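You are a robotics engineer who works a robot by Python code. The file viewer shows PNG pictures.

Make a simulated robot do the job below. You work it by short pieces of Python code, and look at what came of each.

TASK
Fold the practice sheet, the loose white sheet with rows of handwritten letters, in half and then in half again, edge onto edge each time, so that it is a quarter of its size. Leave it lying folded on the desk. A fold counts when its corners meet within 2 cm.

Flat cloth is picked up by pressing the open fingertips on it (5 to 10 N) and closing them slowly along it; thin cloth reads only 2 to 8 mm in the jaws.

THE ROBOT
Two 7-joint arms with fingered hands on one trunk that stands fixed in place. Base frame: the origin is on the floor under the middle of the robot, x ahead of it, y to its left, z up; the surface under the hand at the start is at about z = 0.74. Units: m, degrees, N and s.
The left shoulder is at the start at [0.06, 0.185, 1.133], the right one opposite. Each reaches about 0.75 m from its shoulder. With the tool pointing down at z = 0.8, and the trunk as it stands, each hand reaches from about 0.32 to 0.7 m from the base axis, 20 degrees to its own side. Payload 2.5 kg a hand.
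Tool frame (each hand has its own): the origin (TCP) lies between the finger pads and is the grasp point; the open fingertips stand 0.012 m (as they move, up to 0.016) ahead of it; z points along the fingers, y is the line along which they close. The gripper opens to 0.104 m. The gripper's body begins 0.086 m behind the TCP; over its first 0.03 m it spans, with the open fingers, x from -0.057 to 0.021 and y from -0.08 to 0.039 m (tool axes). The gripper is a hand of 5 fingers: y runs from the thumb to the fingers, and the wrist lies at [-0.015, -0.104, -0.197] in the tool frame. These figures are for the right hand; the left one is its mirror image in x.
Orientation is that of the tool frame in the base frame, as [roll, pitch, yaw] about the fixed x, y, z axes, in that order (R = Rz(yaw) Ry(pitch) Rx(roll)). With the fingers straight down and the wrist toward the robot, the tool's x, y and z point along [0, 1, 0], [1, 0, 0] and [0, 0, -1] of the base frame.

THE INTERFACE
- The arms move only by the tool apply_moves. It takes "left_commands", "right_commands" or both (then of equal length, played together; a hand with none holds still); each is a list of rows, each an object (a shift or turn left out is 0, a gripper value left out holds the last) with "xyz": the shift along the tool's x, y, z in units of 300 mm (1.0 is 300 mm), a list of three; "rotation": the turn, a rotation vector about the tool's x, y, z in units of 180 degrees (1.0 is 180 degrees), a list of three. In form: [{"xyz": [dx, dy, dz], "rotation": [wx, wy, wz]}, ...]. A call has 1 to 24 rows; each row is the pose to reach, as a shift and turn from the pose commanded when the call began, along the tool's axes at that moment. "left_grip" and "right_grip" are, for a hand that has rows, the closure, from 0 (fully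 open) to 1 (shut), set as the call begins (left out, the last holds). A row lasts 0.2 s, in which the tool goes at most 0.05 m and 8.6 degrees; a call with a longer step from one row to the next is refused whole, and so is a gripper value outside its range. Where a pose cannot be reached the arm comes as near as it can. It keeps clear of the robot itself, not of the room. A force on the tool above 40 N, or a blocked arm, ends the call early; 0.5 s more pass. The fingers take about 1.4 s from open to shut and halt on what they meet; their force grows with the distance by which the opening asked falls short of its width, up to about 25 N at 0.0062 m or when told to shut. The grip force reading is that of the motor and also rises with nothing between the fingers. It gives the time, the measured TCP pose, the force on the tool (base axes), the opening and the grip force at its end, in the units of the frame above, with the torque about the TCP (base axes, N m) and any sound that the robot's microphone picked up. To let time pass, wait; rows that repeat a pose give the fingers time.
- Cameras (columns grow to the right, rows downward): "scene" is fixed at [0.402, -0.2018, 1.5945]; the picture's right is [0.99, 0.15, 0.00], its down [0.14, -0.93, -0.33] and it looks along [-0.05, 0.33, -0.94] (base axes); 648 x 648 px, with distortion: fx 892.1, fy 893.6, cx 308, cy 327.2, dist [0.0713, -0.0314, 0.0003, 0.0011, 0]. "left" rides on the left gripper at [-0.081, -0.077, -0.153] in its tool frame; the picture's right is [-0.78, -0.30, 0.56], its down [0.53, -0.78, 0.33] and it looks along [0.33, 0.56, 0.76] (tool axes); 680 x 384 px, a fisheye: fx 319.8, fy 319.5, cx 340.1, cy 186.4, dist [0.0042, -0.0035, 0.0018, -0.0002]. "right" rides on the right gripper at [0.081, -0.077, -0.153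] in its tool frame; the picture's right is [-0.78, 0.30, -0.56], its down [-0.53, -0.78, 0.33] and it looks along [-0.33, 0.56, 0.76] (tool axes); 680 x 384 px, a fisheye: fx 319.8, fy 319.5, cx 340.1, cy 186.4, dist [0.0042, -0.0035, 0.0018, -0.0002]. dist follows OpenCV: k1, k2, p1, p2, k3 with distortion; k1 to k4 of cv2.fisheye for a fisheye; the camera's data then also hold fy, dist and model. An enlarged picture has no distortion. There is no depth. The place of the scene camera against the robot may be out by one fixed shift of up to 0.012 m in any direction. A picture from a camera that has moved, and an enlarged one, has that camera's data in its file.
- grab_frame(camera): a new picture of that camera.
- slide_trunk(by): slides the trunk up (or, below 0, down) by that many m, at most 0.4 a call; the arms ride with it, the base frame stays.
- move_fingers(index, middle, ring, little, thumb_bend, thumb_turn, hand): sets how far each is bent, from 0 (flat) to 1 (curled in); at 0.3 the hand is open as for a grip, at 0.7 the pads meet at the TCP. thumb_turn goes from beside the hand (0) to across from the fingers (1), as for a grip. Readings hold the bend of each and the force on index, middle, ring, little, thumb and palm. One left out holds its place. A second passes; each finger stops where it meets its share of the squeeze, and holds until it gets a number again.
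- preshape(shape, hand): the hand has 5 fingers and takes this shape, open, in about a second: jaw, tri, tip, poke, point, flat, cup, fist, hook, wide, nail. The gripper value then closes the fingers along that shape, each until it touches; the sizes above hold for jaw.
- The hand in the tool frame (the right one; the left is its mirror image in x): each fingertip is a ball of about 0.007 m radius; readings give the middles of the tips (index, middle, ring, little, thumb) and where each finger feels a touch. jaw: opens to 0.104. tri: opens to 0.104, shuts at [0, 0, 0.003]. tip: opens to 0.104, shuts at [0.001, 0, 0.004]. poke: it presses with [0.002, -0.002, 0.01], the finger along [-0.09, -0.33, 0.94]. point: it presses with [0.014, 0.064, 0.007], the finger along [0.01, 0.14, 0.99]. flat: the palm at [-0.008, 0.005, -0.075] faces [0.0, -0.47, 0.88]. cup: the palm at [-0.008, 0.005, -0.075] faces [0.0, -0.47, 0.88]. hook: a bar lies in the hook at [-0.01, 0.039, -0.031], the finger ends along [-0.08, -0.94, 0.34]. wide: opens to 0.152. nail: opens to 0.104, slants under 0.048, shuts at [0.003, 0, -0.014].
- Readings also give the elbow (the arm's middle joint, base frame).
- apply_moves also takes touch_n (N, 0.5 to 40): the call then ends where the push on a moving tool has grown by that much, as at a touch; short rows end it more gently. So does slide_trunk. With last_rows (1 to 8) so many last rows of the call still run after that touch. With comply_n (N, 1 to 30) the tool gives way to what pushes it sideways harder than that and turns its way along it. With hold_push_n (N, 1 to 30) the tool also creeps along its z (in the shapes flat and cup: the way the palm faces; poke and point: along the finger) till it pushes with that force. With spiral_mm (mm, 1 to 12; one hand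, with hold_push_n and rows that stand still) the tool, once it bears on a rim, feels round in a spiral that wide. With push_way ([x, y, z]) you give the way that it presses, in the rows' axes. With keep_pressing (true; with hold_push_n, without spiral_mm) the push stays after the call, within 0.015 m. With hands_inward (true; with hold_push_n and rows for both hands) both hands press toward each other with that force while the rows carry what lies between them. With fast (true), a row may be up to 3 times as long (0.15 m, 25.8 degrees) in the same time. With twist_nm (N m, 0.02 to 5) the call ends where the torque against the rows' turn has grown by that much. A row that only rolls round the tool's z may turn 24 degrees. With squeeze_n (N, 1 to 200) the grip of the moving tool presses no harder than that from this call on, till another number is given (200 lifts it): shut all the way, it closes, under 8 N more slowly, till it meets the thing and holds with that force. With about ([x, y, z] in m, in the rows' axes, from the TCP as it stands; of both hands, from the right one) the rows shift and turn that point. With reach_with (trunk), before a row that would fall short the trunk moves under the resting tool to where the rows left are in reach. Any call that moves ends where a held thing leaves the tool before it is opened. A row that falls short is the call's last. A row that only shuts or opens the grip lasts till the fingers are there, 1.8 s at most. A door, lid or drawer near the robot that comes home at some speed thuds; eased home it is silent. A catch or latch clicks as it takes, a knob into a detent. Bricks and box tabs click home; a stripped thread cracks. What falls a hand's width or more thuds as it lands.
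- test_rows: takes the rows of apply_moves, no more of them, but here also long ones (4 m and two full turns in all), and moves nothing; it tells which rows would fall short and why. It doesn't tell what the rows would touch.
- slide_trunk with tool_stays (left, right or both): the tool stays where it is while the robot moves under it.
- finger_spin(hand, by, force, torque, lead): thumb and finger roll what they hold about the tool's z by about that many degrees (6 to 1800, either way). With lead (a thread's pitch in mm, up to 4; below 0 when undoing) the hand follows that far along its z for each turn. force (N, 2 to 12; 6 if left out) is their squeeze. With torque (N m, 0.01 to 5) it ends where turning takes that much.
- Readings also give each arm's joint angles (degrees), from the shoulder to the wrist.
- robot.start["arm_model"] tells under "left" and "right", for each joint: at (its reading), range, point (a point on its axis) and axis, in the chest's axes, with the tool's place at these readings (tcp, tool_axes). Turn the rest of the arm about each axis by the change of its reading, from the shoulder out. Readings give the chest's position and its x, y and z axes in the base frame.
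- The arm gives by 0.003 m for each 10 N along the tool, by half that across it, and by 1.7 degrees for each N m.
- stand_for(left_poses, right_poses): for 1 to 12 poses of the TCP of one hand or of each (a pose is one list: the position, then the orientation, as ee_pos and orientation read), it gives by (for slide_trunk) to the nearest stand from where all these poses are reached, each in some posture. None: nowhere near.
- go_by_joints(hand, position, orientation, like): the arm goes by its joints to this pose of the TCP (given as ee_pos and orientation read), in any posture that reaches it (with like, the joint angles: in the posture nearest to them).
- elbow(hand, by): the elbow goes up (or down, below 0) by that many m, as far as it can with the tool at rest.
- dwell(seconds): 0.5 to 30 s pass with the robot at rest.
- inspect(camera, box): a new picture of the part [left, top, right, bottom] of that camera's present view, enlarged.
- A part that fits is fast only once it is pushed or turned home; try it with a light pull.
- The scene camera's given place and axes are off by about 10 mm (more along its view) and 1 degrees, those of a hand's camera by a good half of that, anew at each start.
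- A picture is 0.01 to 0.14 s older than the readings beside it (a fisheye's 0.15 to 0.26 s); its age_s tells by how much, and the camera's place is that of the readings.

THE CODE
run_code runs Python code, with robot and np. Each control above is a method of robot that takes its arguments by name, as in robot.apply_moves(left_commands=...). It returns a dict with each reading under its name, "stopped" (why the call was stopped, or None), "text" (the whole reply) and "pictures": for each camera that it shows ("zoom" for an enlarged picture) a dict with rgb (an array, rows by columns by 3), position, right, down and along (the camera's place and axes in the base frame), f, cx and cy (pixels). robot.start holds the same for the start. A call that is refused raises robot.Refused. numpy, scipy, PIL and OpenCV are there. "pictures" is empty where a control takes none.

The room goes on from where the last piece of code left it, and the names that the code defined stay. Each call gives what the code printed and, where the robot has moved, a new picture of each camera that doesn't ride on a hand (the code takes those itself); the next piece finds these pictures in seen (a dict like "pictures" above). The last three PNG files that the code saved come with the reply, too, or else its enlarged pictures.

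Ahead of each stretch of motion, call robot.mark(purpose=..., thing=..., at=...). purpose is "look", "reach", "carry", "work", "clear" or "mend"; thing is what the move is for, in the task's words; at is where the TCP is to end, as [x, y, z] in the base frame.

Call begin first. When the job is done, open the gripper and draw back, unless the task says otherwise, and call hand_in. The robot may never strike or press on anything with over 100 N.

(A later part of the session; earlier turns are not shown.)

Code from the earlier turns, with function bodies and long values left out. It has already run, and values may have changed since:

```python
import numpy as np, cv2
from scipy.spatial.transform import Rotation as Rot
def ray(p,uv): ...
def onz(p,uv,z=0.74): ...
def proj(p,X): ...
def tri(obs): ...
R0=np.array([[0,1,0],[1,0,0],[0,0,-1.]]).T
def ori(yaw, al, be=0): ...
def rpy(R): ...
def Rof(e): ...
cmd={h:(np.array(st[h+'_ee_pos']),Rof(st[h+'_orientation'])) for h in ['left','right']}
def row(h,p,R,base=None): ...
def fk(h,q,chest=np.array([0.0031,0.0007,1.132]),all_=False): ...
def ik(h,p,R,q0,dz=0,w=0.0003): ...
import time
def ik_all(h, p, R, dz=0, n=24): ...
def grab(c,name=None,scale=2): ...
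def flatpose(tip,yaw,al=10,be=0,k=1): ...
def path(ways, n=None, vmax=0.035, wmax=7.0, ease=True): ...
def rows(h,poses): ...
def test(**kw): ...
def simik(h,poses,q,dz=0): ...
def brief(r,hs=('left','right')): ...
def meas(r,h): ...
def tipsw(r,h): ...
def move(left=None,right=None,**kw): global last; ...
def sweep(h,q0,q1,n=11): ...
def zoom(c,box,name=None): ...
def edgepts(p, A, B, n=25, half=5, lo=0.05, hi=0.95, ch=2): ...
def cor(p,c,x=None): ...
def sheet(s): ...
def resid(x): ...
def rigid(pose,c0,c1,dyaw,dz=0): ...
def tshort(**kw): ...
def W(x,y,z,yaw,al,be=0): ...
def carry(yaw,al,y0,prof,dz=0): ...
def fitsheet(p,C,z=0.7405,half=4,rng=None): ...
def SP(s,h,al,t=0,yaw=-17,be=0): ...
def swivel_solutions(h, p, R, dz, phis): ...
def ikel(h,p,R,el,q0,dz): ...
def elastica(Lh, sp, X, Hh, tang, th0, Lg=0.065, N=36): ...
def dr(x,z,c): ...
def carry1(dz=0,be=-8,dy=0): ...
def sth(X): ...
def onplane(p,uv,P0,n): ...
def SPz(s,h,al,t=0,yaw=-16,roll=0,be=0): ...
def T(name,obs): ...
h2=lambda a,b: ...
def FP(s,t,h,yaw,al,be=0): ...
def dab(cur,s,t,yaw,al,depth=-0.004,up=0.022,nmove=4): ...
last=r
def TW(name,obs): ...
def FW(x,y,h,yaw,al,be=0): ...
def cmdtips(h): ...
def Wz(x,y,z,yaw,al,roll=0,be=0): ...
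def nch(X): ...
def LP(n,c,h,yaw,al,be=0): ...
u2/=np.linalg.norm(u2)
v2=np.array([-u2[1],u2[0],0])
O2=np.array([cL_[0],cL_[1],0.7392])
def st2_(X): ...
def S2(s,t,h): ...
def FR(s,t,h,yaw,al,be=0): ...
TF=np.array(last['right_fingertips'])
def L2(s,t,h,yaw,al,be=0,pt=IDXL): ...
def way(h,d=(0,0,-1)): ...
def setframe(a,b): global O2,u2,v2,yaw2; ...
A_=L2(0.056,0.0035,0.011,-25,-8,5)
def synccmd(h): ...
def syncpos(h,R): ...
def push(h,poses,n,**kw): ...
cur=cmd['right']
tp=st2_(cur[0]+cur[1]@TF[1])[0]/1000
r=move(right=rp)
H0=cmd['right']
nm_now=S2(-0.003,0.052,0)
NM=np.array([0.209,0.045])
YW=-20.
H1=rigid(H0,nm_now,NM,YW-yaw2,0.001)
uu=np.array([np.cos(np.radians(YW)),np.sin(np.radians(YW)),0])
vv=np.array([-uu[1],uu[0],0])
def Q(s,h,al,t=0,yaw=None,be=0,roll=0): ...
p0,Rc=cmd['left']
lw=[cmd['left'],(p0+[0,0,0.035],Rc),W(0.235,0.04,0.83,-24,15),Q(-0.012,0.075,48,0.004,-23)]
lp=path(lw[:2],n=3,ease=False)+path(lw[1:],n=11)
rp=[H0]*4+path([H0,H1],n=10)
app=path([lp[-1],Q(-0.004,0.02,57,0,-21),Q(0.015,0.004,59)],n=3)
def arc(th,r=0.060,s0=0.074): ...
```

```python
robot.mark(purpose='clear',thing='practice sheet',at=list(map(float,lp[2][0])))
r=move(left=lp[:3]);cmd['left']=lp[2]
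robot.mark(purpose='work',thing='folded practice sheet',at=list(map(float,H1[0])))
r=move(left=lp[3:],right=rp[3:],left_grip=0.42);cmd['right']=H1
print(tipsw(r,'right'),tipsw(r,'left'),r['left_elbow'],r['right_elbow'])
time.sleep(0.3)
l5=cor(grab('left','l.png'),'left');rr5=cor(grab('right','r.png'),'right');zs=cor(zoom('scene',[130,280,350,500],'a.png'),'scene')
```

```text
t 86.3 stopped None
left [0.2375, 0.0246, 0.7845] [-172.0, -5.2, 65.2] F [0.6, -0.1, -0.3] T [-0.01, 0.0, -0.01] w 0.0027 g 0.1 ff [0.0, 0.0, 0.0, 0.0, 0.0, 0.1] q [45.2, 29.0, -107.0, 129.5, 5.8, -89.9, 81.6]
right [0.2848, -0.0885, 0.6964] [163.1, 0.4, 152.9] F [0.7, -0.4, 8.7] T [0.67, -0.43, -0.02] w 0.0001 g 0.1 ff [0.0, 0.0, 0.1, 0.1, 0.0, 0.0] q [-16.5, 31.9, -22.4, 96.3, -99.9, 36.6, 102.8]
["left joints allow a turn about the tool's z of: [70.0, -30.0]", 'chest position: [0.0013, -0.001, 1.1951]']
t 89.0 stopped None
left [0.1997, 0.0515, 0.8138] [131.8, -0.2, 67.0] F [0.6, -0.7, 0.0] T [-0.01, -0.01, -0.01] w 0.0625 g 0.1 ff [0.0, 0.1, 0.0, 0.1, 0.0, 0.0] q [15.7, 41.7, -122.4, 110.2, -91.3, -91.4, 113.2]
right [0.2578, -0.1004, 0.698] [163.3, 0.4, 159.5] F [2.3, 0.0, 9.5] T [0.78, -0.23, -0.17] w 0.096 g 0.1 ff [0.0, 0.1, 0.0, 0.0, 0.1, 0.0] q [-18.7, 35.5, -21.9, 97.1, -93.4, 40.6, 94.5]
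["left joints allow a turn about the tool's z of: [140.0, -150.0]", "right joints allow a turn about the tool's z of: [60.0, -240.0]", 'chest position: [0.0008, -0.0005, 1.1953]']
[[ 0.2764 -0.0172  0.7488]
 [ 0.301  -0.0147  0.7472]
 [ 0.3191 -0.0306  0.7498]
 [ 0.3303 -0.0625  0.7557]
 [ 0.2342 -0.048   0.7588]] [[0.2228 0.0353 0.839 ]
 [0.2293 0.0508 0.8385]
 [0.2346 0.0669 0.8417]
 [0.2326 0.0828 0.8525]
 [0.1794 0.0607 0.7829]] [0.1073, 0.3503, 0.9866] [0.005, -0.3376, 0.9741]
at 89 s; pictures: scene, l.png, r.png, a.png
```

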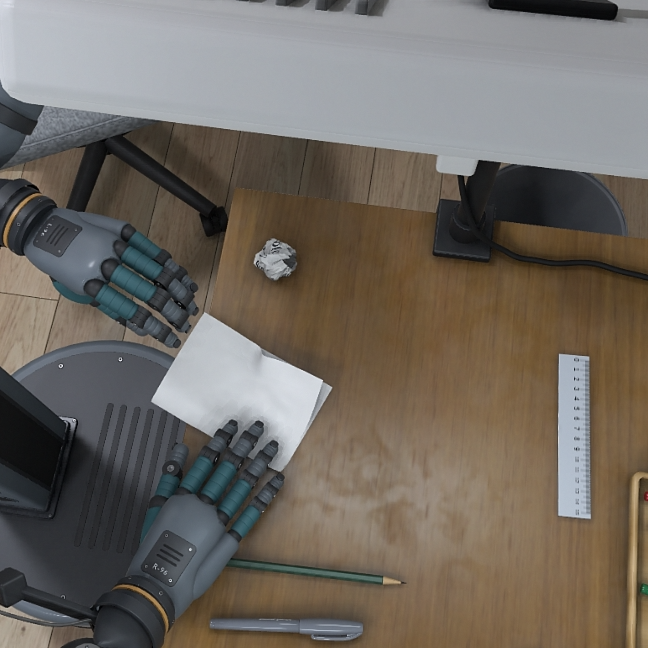

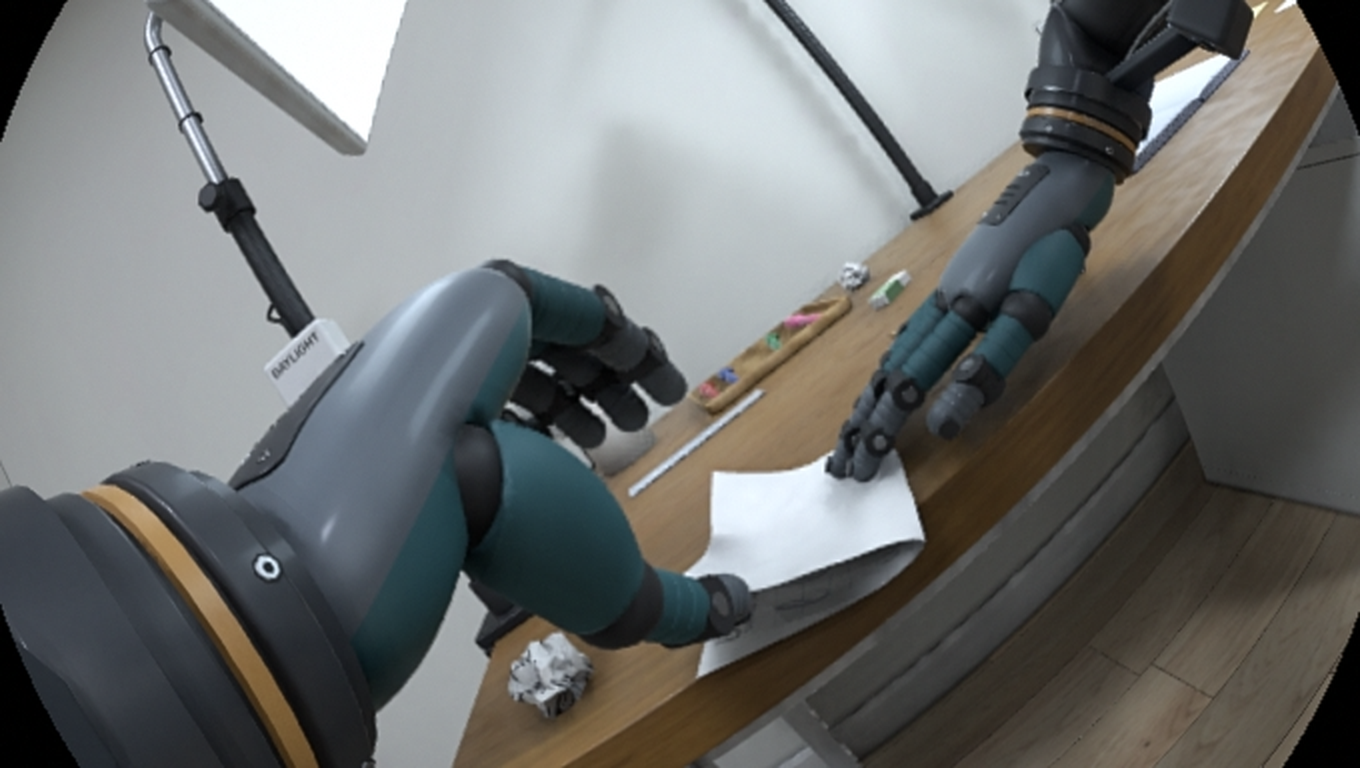

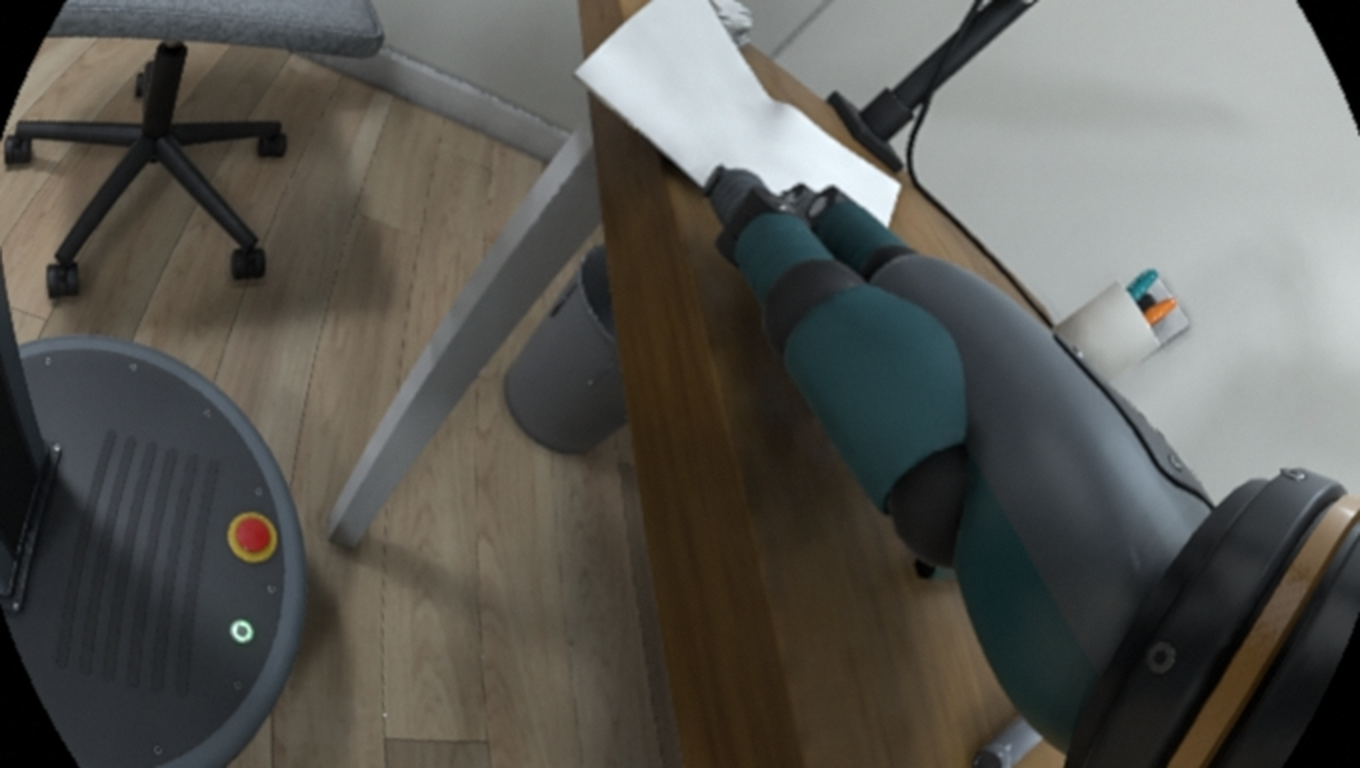

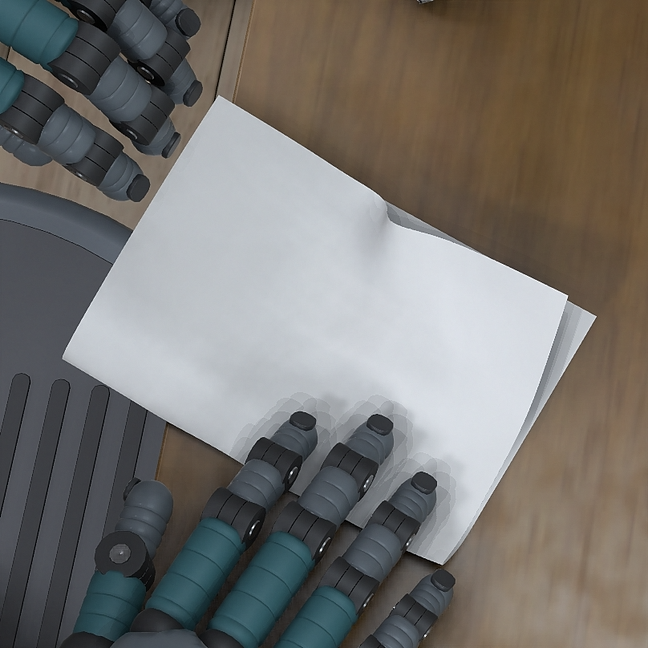

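```python
cL_=TW('cr L',[(l5,h2(925,541)),(rr5,h2(574,73)),(zs,[62,358])])
tL_=TW('top L',[(l5,h2(660,592)),(zs,[219,96])])
tR_=TW('top R',[(rr5,h2(901,185)),(zs,[568,296]),(l5,h2(712,472))])
lL_=onz(l5,[h2(697,678)],0.740)[0];lR_=onz(zs,[[597,317]],0.742)[0];cR_=onz(zs,[[441,565]],0.748)[0]
print(lL_,lR_,cR_)
a_=cL_.copy();b_=cL_+(lR_-lL_);setframe(a_,b_)
print(st2_(np.array([cL_,cR_,lL_,lR_,tL_,tR_])));print(st2_(tipsw(last,'right')))
zl=cor(zoom('left',[335,215,475,355],'b.png'),'left')
```

```text
cr L [ 0.193  -0.0016  0.7466] [0.6 0.6 0.5]
top L [0.2337 0.086  0.777 ] [2. 2.]
top R [0.3589 0.0389 0.7707] [0.8 0.7 0.1]
[0.227  0.0943 0.74  ] [0.3689 0.0411 0.742 ] [ 0.3313 -0.0514  0.748 ]
yaw2 -20.56867949911641
[[  0.    0.    7.4]
 [147.    2.    8.8]
 [ -1.8 101.8   0.8]
 [149.7 101.8   2.8]
 [  7.3  96.3  37.8]
 [141.2  96.2  31.5]]
[[ 83.5  14.7   9.6]
 [105.7  25.7   8. ]
 [128.2  17.1  10.6]
 [149.9  -8.8  16.5]
 [ 54.9 -28.9  19.6]]
at 89 s; pictures: b.png
```

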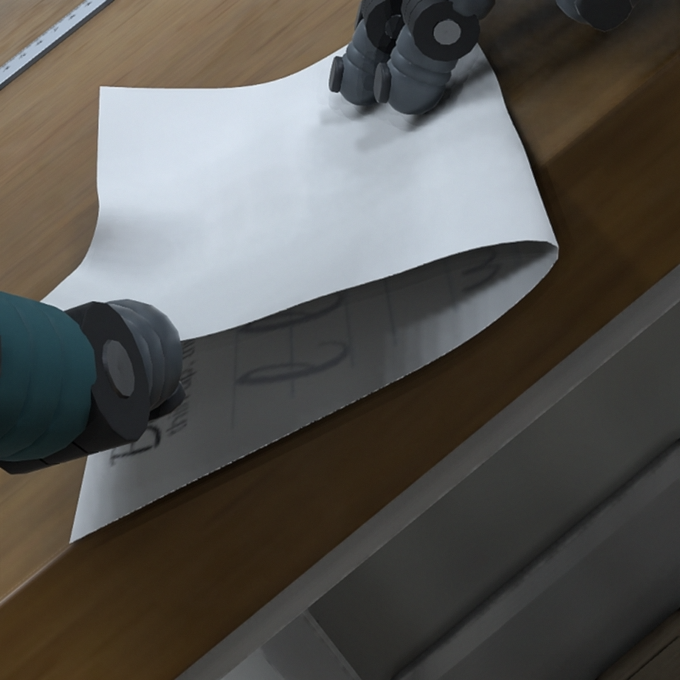

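```python
sh=-0.004*u2
H2=(cmd['right'][0]+sh,cmd['right'][1])
O2=O2+sh
NM=S2(-0.001,0.052,0)[:2];YW=yaw2;uu=u2.copy();vv=v2.copy();print(NM)
lp=path([cmd['left'],Q(-0.004,0.03,56,-0.002,-21),Q(0.015,0.004,59,-0.003)],n=7)
rp=path([cmd['right'],H2],n=3,ease=False)+[H2]*4
t=tshort(left=lp,right=rp);print(t)
if t.startswith('every'):
    robot.mark(purpose='reach',thing='folded practice sheet',at=list(map(float,lp[-1][0])))
    r=move(left=lp,right=rp);cmd['right']=H2;print(st2_(tipsw(r,'left')),st2_(tipsw(r,'right')))
    time.sleep(0.3)
    l5=cor(grab('left','l.png'),'left');zl=cor(zoom('left',[290,150,490,350],'b.png'),'left');zs=cor(zoom('scene',[130,280,350,500],'a.png'),'scene')
```

```text
[0.2066 0.0489]
every row is in reach
t 90.8 stopped None
left [0.2186, 0.0395, 0.7431] [120.6, -0.1, 69.3] F [-0.3, -1.0, 0.0] T [0.01, 0.02, -0.03] w 0.0625 g 0.1 ff [0.1, 0.0, 0.0, 0.0, 0.0, 0.0] q [8.3, 25.9, -114.6, 73.1, -95.8, -97.4, 133.4]
right [0.2537, -0.1, 0.6977] [163.3, 0.4, 159.5] F [2.2, -0.1, 9.1] T [0.76, -0.3, -0.19] w 0.096 g 0.0 ff [0.0, 0.1, 0.0, 0.0, 0.0, 0.0] q [-19.5, 35.7, -21.8, 97.7, -93.4, 40.3, 94.3]
["left joints allow a turn about the tool's z of: [240.0, -60.0]", "right joints allow a turn about the tool's z of: [60.0, -240.0]", 'chest position: [0.0008, -0.0007, 1.1954]']
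[[ 35.7  41.6  34. ]
 [ 35.8  58.4  33.4]
 [ 33.8  75.3  36.3]
 [ 23.9  89.2  45.3]
 [ -2.3  48.  -30.8]] [[ 83.6  13.6   9.3]
 [105.8  24.6   7.7]
 [128.3  16.1  10.3]
 [149.9  -9.8  16.2]
 [ 54.9 -30.   19.3]]
at 91 s; pictures: scene, l.png, b.png, a.png
```

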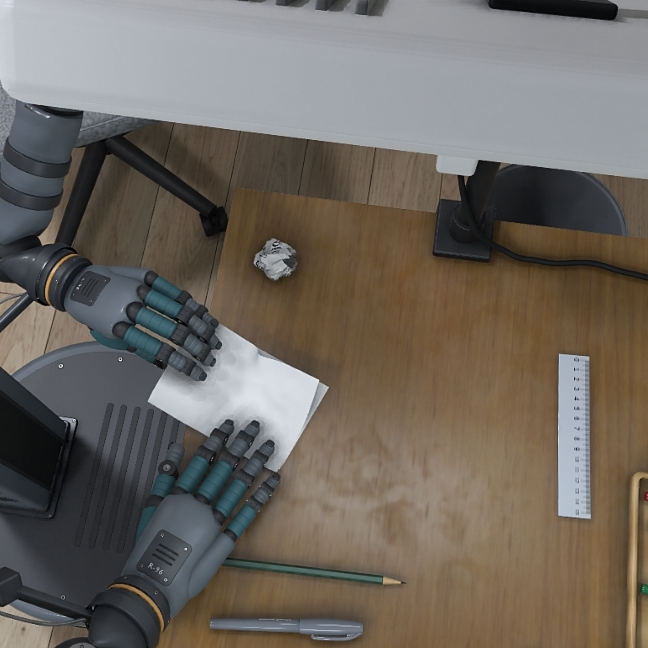

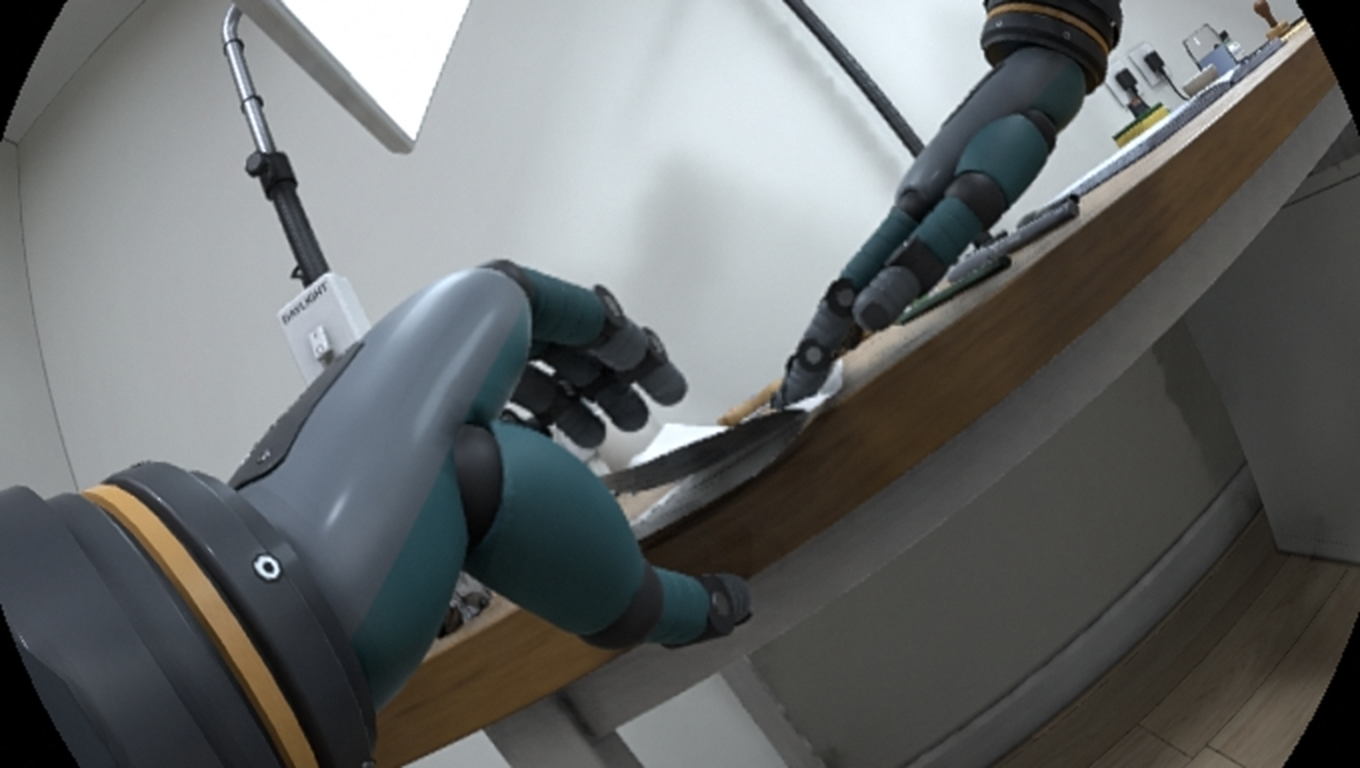

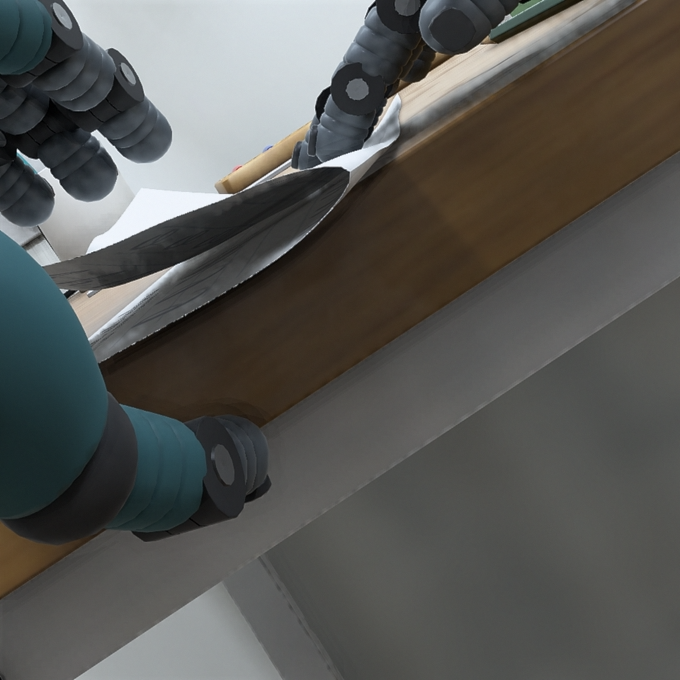

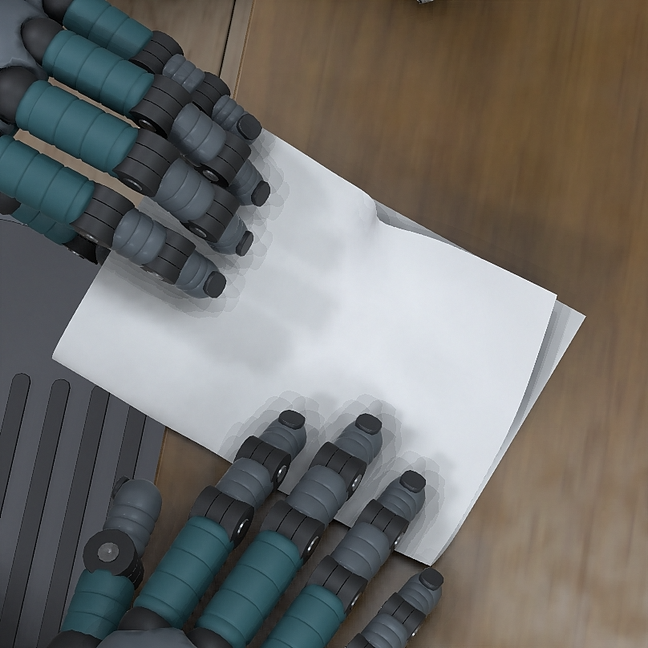

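```python
lp=[Q(0.015,h,59,-0.003) for h in [0.004,0.004,0.005,0.007,0.009,0.010,0.010]]
robot.mark(purpose='reach',thing='folded practice sheet',at=list(map(float,lp[-1][0])))
r=move(left=lp,left_grip=1.0,squeeze_n=9);print(r['left_fingertips']);print(st2_(tipsw(r,'left')))
time.sleep(0.3)
l5=cor(grab('left'),'left');rr5=cor(grab('right','r.png'),'right');zl=cor(zoom('left',[290,150,490,350],'b.png'),'left');zs=cor(zoom('scene',[130,280,350,500],'a.png'),'scene')
```

```text
t 94.1 stopped None
left [0.2191, 0.0403, 0.7504] [120.5, 0.0, 69.2] F [0.6, -1.3, 2.6] T [0.01, 0.0, -0.01] w 0.0002 g 8.7 ff [0.0, 0.1, 0.0, 0.0, 0.0, 0.0] q [8.7, 26.9, -114.7, 75.5, -96.1, -97.3, 132.1]
right [0.2534, -0.1, 0.6977] [163.3, 0.4, 159.6] F [1.7, 1.6, 9.2] T [0.72, -0.32, -0.1] w 0.096 g 0.1 ff [0.0, 0.1, 0.0, 0.0, 0.0, 0.0] q [-19.5, 35.7, -21.8, 97.7, -93.3, 40.3, 94.2]
["left joints allow a turn about the tool's z of: [230.0, -60.0]", 'chest position: [0.0009, -0.0005, 1.1953]']
[[-0.0069, 0.0047, 0.005], [0.0112, 0.0034, 0.0051], [0.0278, 0.0004, 0.0008], [0.043, 0.0022, -0.0118], [-0.0005, -0.0089, 0.0041]]
[[20.4 41.5 12.7]
 [19.9 59.6 11.5]
 [14.7 76.2 11.1]
 [ 4.9 91.4 19.1]
 [12.7 47.9  1.5]]
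at 94 s; pictures: scene, r.png, b.png, a.png
```

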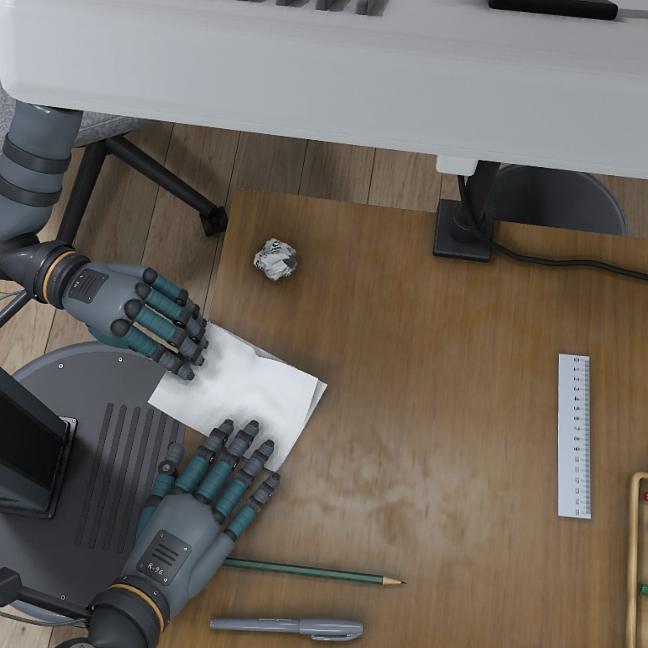

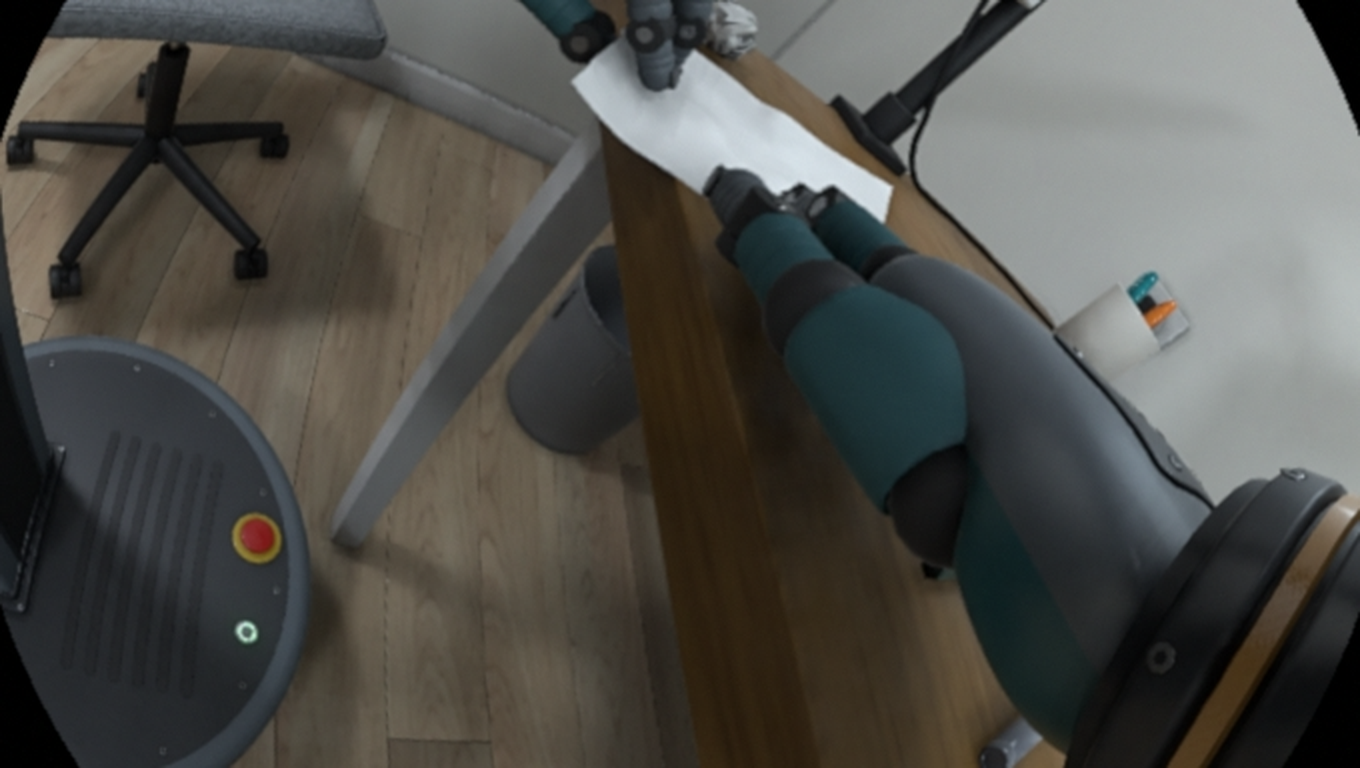

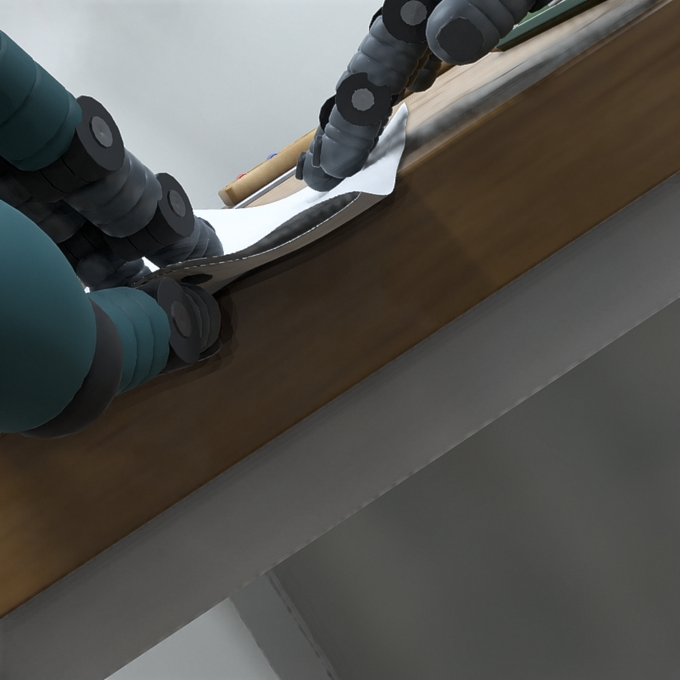

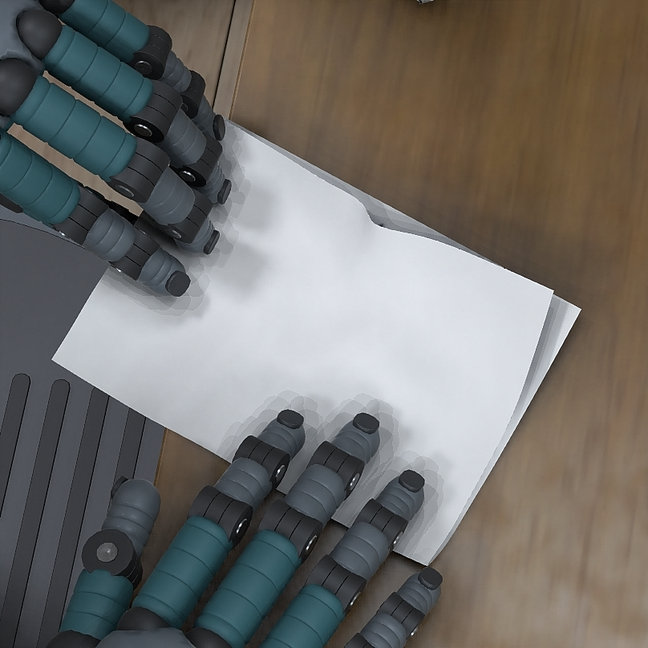

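```python
CP=np.array([0.0,-0.002,0.0045])
def ARC(th,al,r=0.057,roll=0,t=0.049,s0=0.074,h0=0.002):
    R=ori(yaw2,al)@Rot.from_euler('z',roll,degrees=True).as_matrix()
    return S2(s0-r*np.cos(np.radians(th)),t,h0+r*np.sin(np.radians(th)))-R@CP,R
print(st2_(cmd['left'][0]+cmd['left'][1]@CP))
ways=[cmd['left'],ARC(30,42,0.0575,2),ARC(60,14,0.0575,4),ARC(90,-13,0.057,6)]
lp=path(ways,n=14)
more=path([ways[-1],ARC(115,-37,0.057,7),ARC(140,-52,0.057,7)],n=8)
t=tshort(left=lp+more);print(t)
if t.startswith('every'):
    robot.mark(purpose='work',thing='folded practice sheet',at=list(map(float,more[-1][0])))
    r=move(left=lp);print(st2_(tipsw(r,'left')),st2_(tipsw(r,'right')))
    time.sleep(0.3)
    l5=cor(grab('left','l.png'),'left');rr5=cor(grab('right','r.png'),'right');zs=cor(zoom('scene',[150,280,370,500],'a.png'),'scene')
```

```text
[[16.8 49.   6. ]]
every row is in reach
t 97.5 stopped None
left [0.2773, 0.0176, 0.801] [-167.6, 1.2, 63.6] F [-0.9, 0.1, -1.0] T [0.0, -0.03, 0.02] w 0.0002 g 8.6 ff [0.0, 0.0, 0.0, 0.0, 0.0, 0.0] q [43.2, 33.7, -88.9, 125.7, 21.9, -80.5, 66.0]
right [0.2524, -0.0985, 0.6971] [163.3, 0.5, 159.8] F [0.7, -0.2, 9.0] T [0.8, -0.33, -0.03] w 0.096 g 0.0 ff [0.0, 0.0, 0.0, 0.1, 0.0, 0.1] q [-19.6, 35.8, -21.8, 97.8, -93.3, 40.4, 94.0]
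["left joints allow a turn about the tool's z of: [230.0, -40.0]", 'chest position: [0.0025, 0.0001, 1.1949]']
[[77.9 40.2 57.7]
 [78.4 58.1 57.7]
 [78.6 74.8 61.5]
 [85.2 90.1 71.9]
 [68.2 50.1 59.2]] [[ 81.3  14.5   8.7]
 [103.7  27.1   7.3]
 [126.   17.2   9.7]
 [147.8  -8.6  15.7]
 [ 52.9 -29.3  18.7]]
at 97 s; pictures: scene, l.png, r.png, a.png
```

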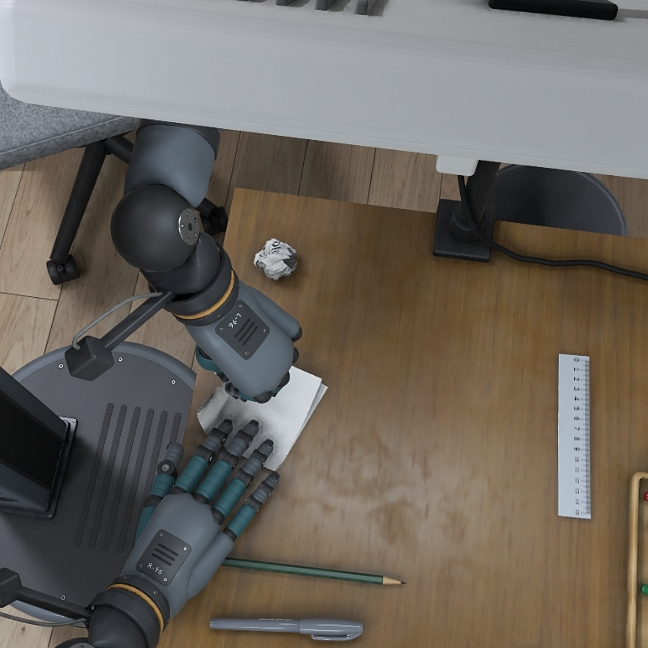

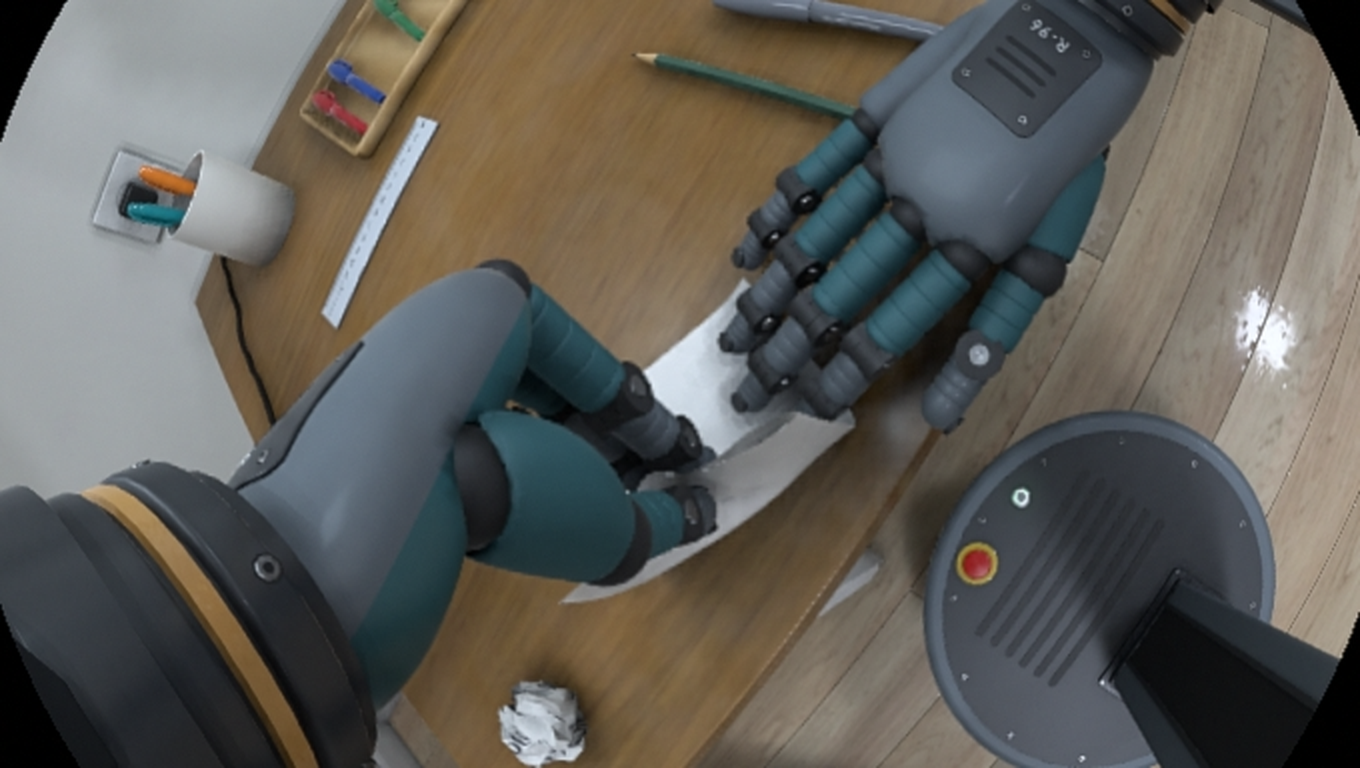

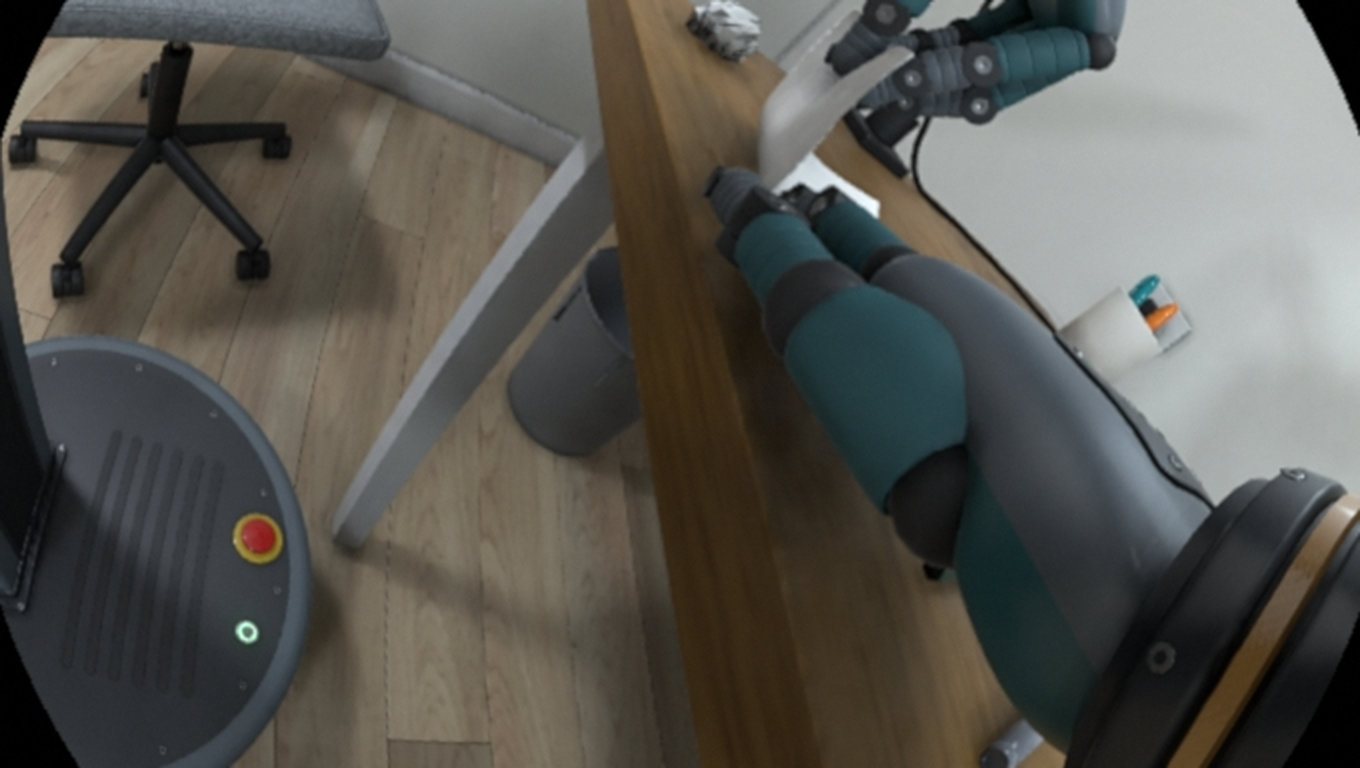

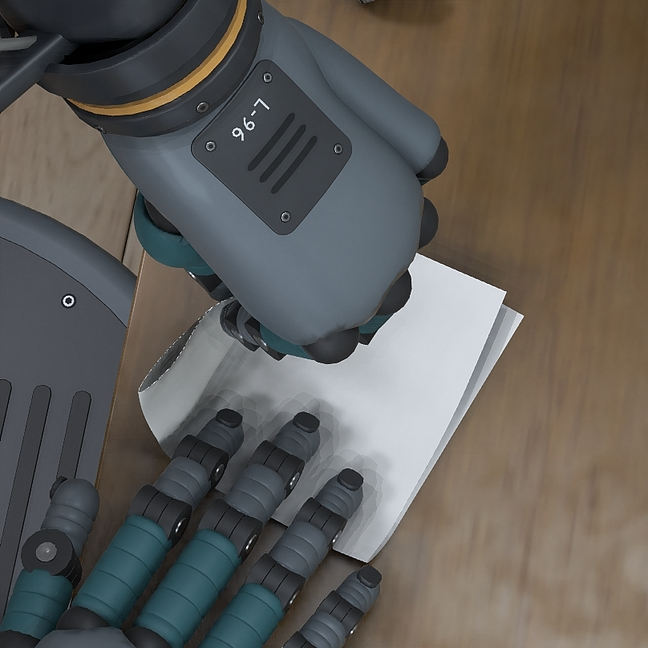

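```python
def T2(name,obs):
    X,e=tri(obs);print(name,st2_(X)[0],np.round(np.array(e)*1000,1));return X
zl=cor(zoom('left',[345,170,455,280],'b.png'),'left');zr=cor(zoom('right',[360,0,480,120],'c.png'),'right')
T2('cL',[(zs,[138,392]),(rr5,h2(912,55))])
print(proj(zl,tri([(zs,[138,392]),(rr5,h2(912,55))])[0]))
T2('lowL',[(l5,h2(560,603)),(rr5,h2(855,10))])
T2('bend',[(l5,h2(853,420)),(zs,[165,455])])
print(st2_(onz(zs,[[523,316]],0.742)),st2_(onz(zs,[[372,562]],0.748)))
T2('topR',[(zs,[506,291]),(rr5,h2(878,203))])
```

```text
cL [68.4  1.4 77.1] [0. 0.]
[[313.4802 207.758 ]]
lowL [ 65.3 100.6  73.8] [0.5 0.5]
bend [70.9 -2.1 13.1] [0.1 0.1]
[[149.1  99.6   2.8]] [[147.6   1.2   8.8]]
topR [141.4 101.3  15.4] [0.3 0.3]
at 97 s; pictures: b.png, c.png
```

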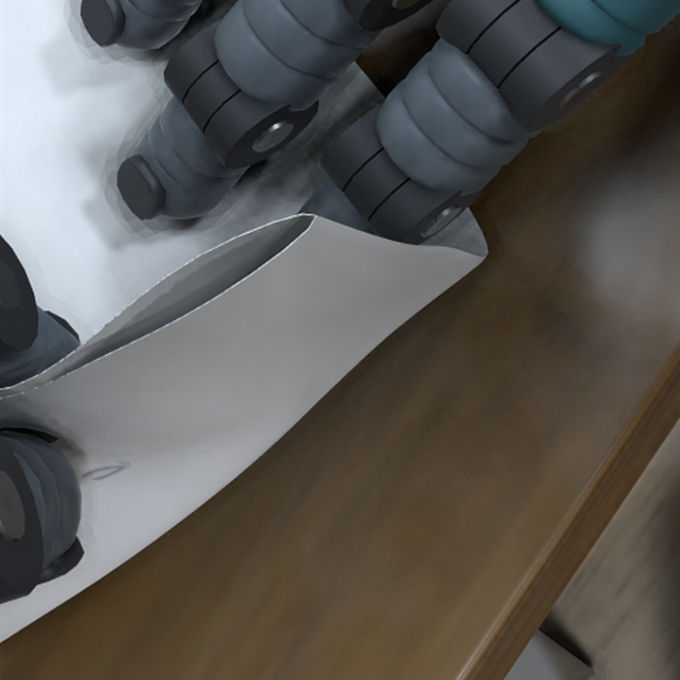

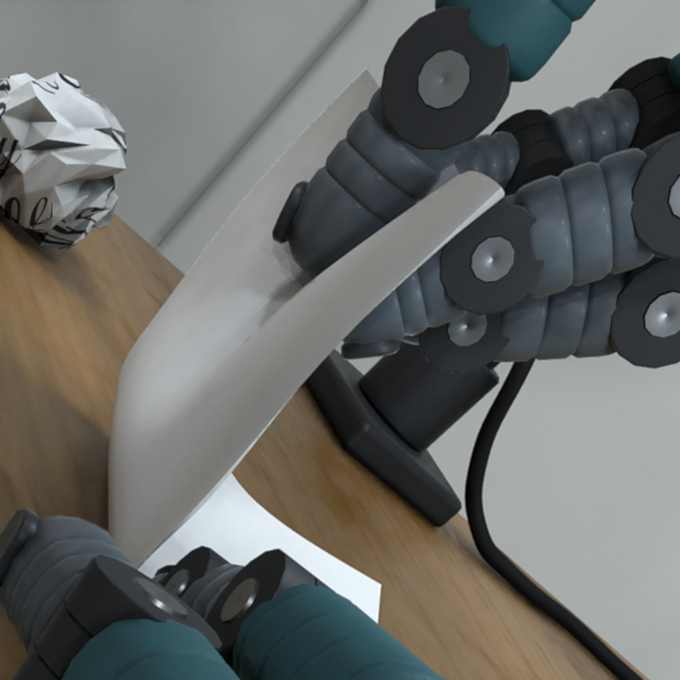

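```python
cur=cmd['right'];tp=st2_(cur[0]+cur[1]@TF[1])[0]/1000;print(tp)
yR=Rot.from_matrix(cur[1]@R0.T).as_euler('ZYX',degrees=True)[0];print(yR)
rw=[FR(tp[0]+0.001,tp[1],0.008,yR,15),FR(tp[0]+0.003,tp[1]-0.003,0.017,yR,15),FR(tp[0]+0.005,tp[1]-0.018,0.023,yR,15),FR(tp[0]+0.005,-0.015,0.03,yR,14),FR(tp[0]+0.002,-0.03,0.038,yR,13),FR(0.098,-0.036,0.046,yR,13)]
rp=rw+[rw[-1]]*8
lp=[cmd['left']]*4+path([cmd['left'],ARC(115,-40,0.057,7),ARC(138,-54,0.057,7)],n=10)
t=tshort(left=lp,right=rp);print(t)
if t.startswith('every'):
    robot.mark(purpose='work',thing='folded practice sheet',at=list(map(float,lp[-1][0])))
    r=move(left=lp,right=rp);print(st2_(tipsw(r,'left')),st2_(tipsw(r,'right')),r['left_elbow'])
    time.sleep(0.3)
    l5=cor(grab('left','l.png'),'left');rr5=cor(grab('right','r.png'),'right');zs=cor(zoom('scene',[170,300,350,480],'a.png'),'scene')
```

```text
[0.1034 0.0243 0.    ]
70.04120115521195
every row is in reach
t 101.4 stopped None
left [0.32, 0.0036, 0.7802] [-126.6, 5.4, 65.3] F [0.2, -0.5, 0.3] T [-0.01, -0.01, 0.0] w 0.0002 g 8.6 ff [0.1, 0.0, 0.1, 0.1, 0.0, 0.0] q [54.2, 7.8, -81.3, 67.3, 69.4, -90.0, 33.2]
right [0.2249, -0.1569, 0.7414] [166.9, 0.3, 159.9] F [-0.4, -0.3, 1.1] T [0.0, 0.01, 0.0] w 0.096 g 0.0 ff [0.0, 0.0, 0.0, 0.0, 0.0, 0.0] q [-32.9, 49.0, -11.8, 111.0, -89.3, 39.4, 98.4]
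["left joints allow a turn about the tool's z of: [50.0, -60.0]", "right joints allow a turn about the tool's z of: [80.0, -230.0]", 'chest position: [0.0023, -0.002, 1.1941]']
[[119.6  42.   36.9]
 [119.2  60.7  35.5]
 [123.   76.6  38.9]
 [135.   91.9  42.2]
 [113.9  51.5  45.3]] [[ 76.1 -46.8  47.6]
 [ 97.1 -34.8  43.9]
 [120.5 -45.   47.5]
 [142.6 -69.4  55.9]
 [ 47.8 -89.9  60.4]] [0.2809, 0.2018, 1.0363]
at 101 s; pictures: scene, l.png, r.png, a.png
```

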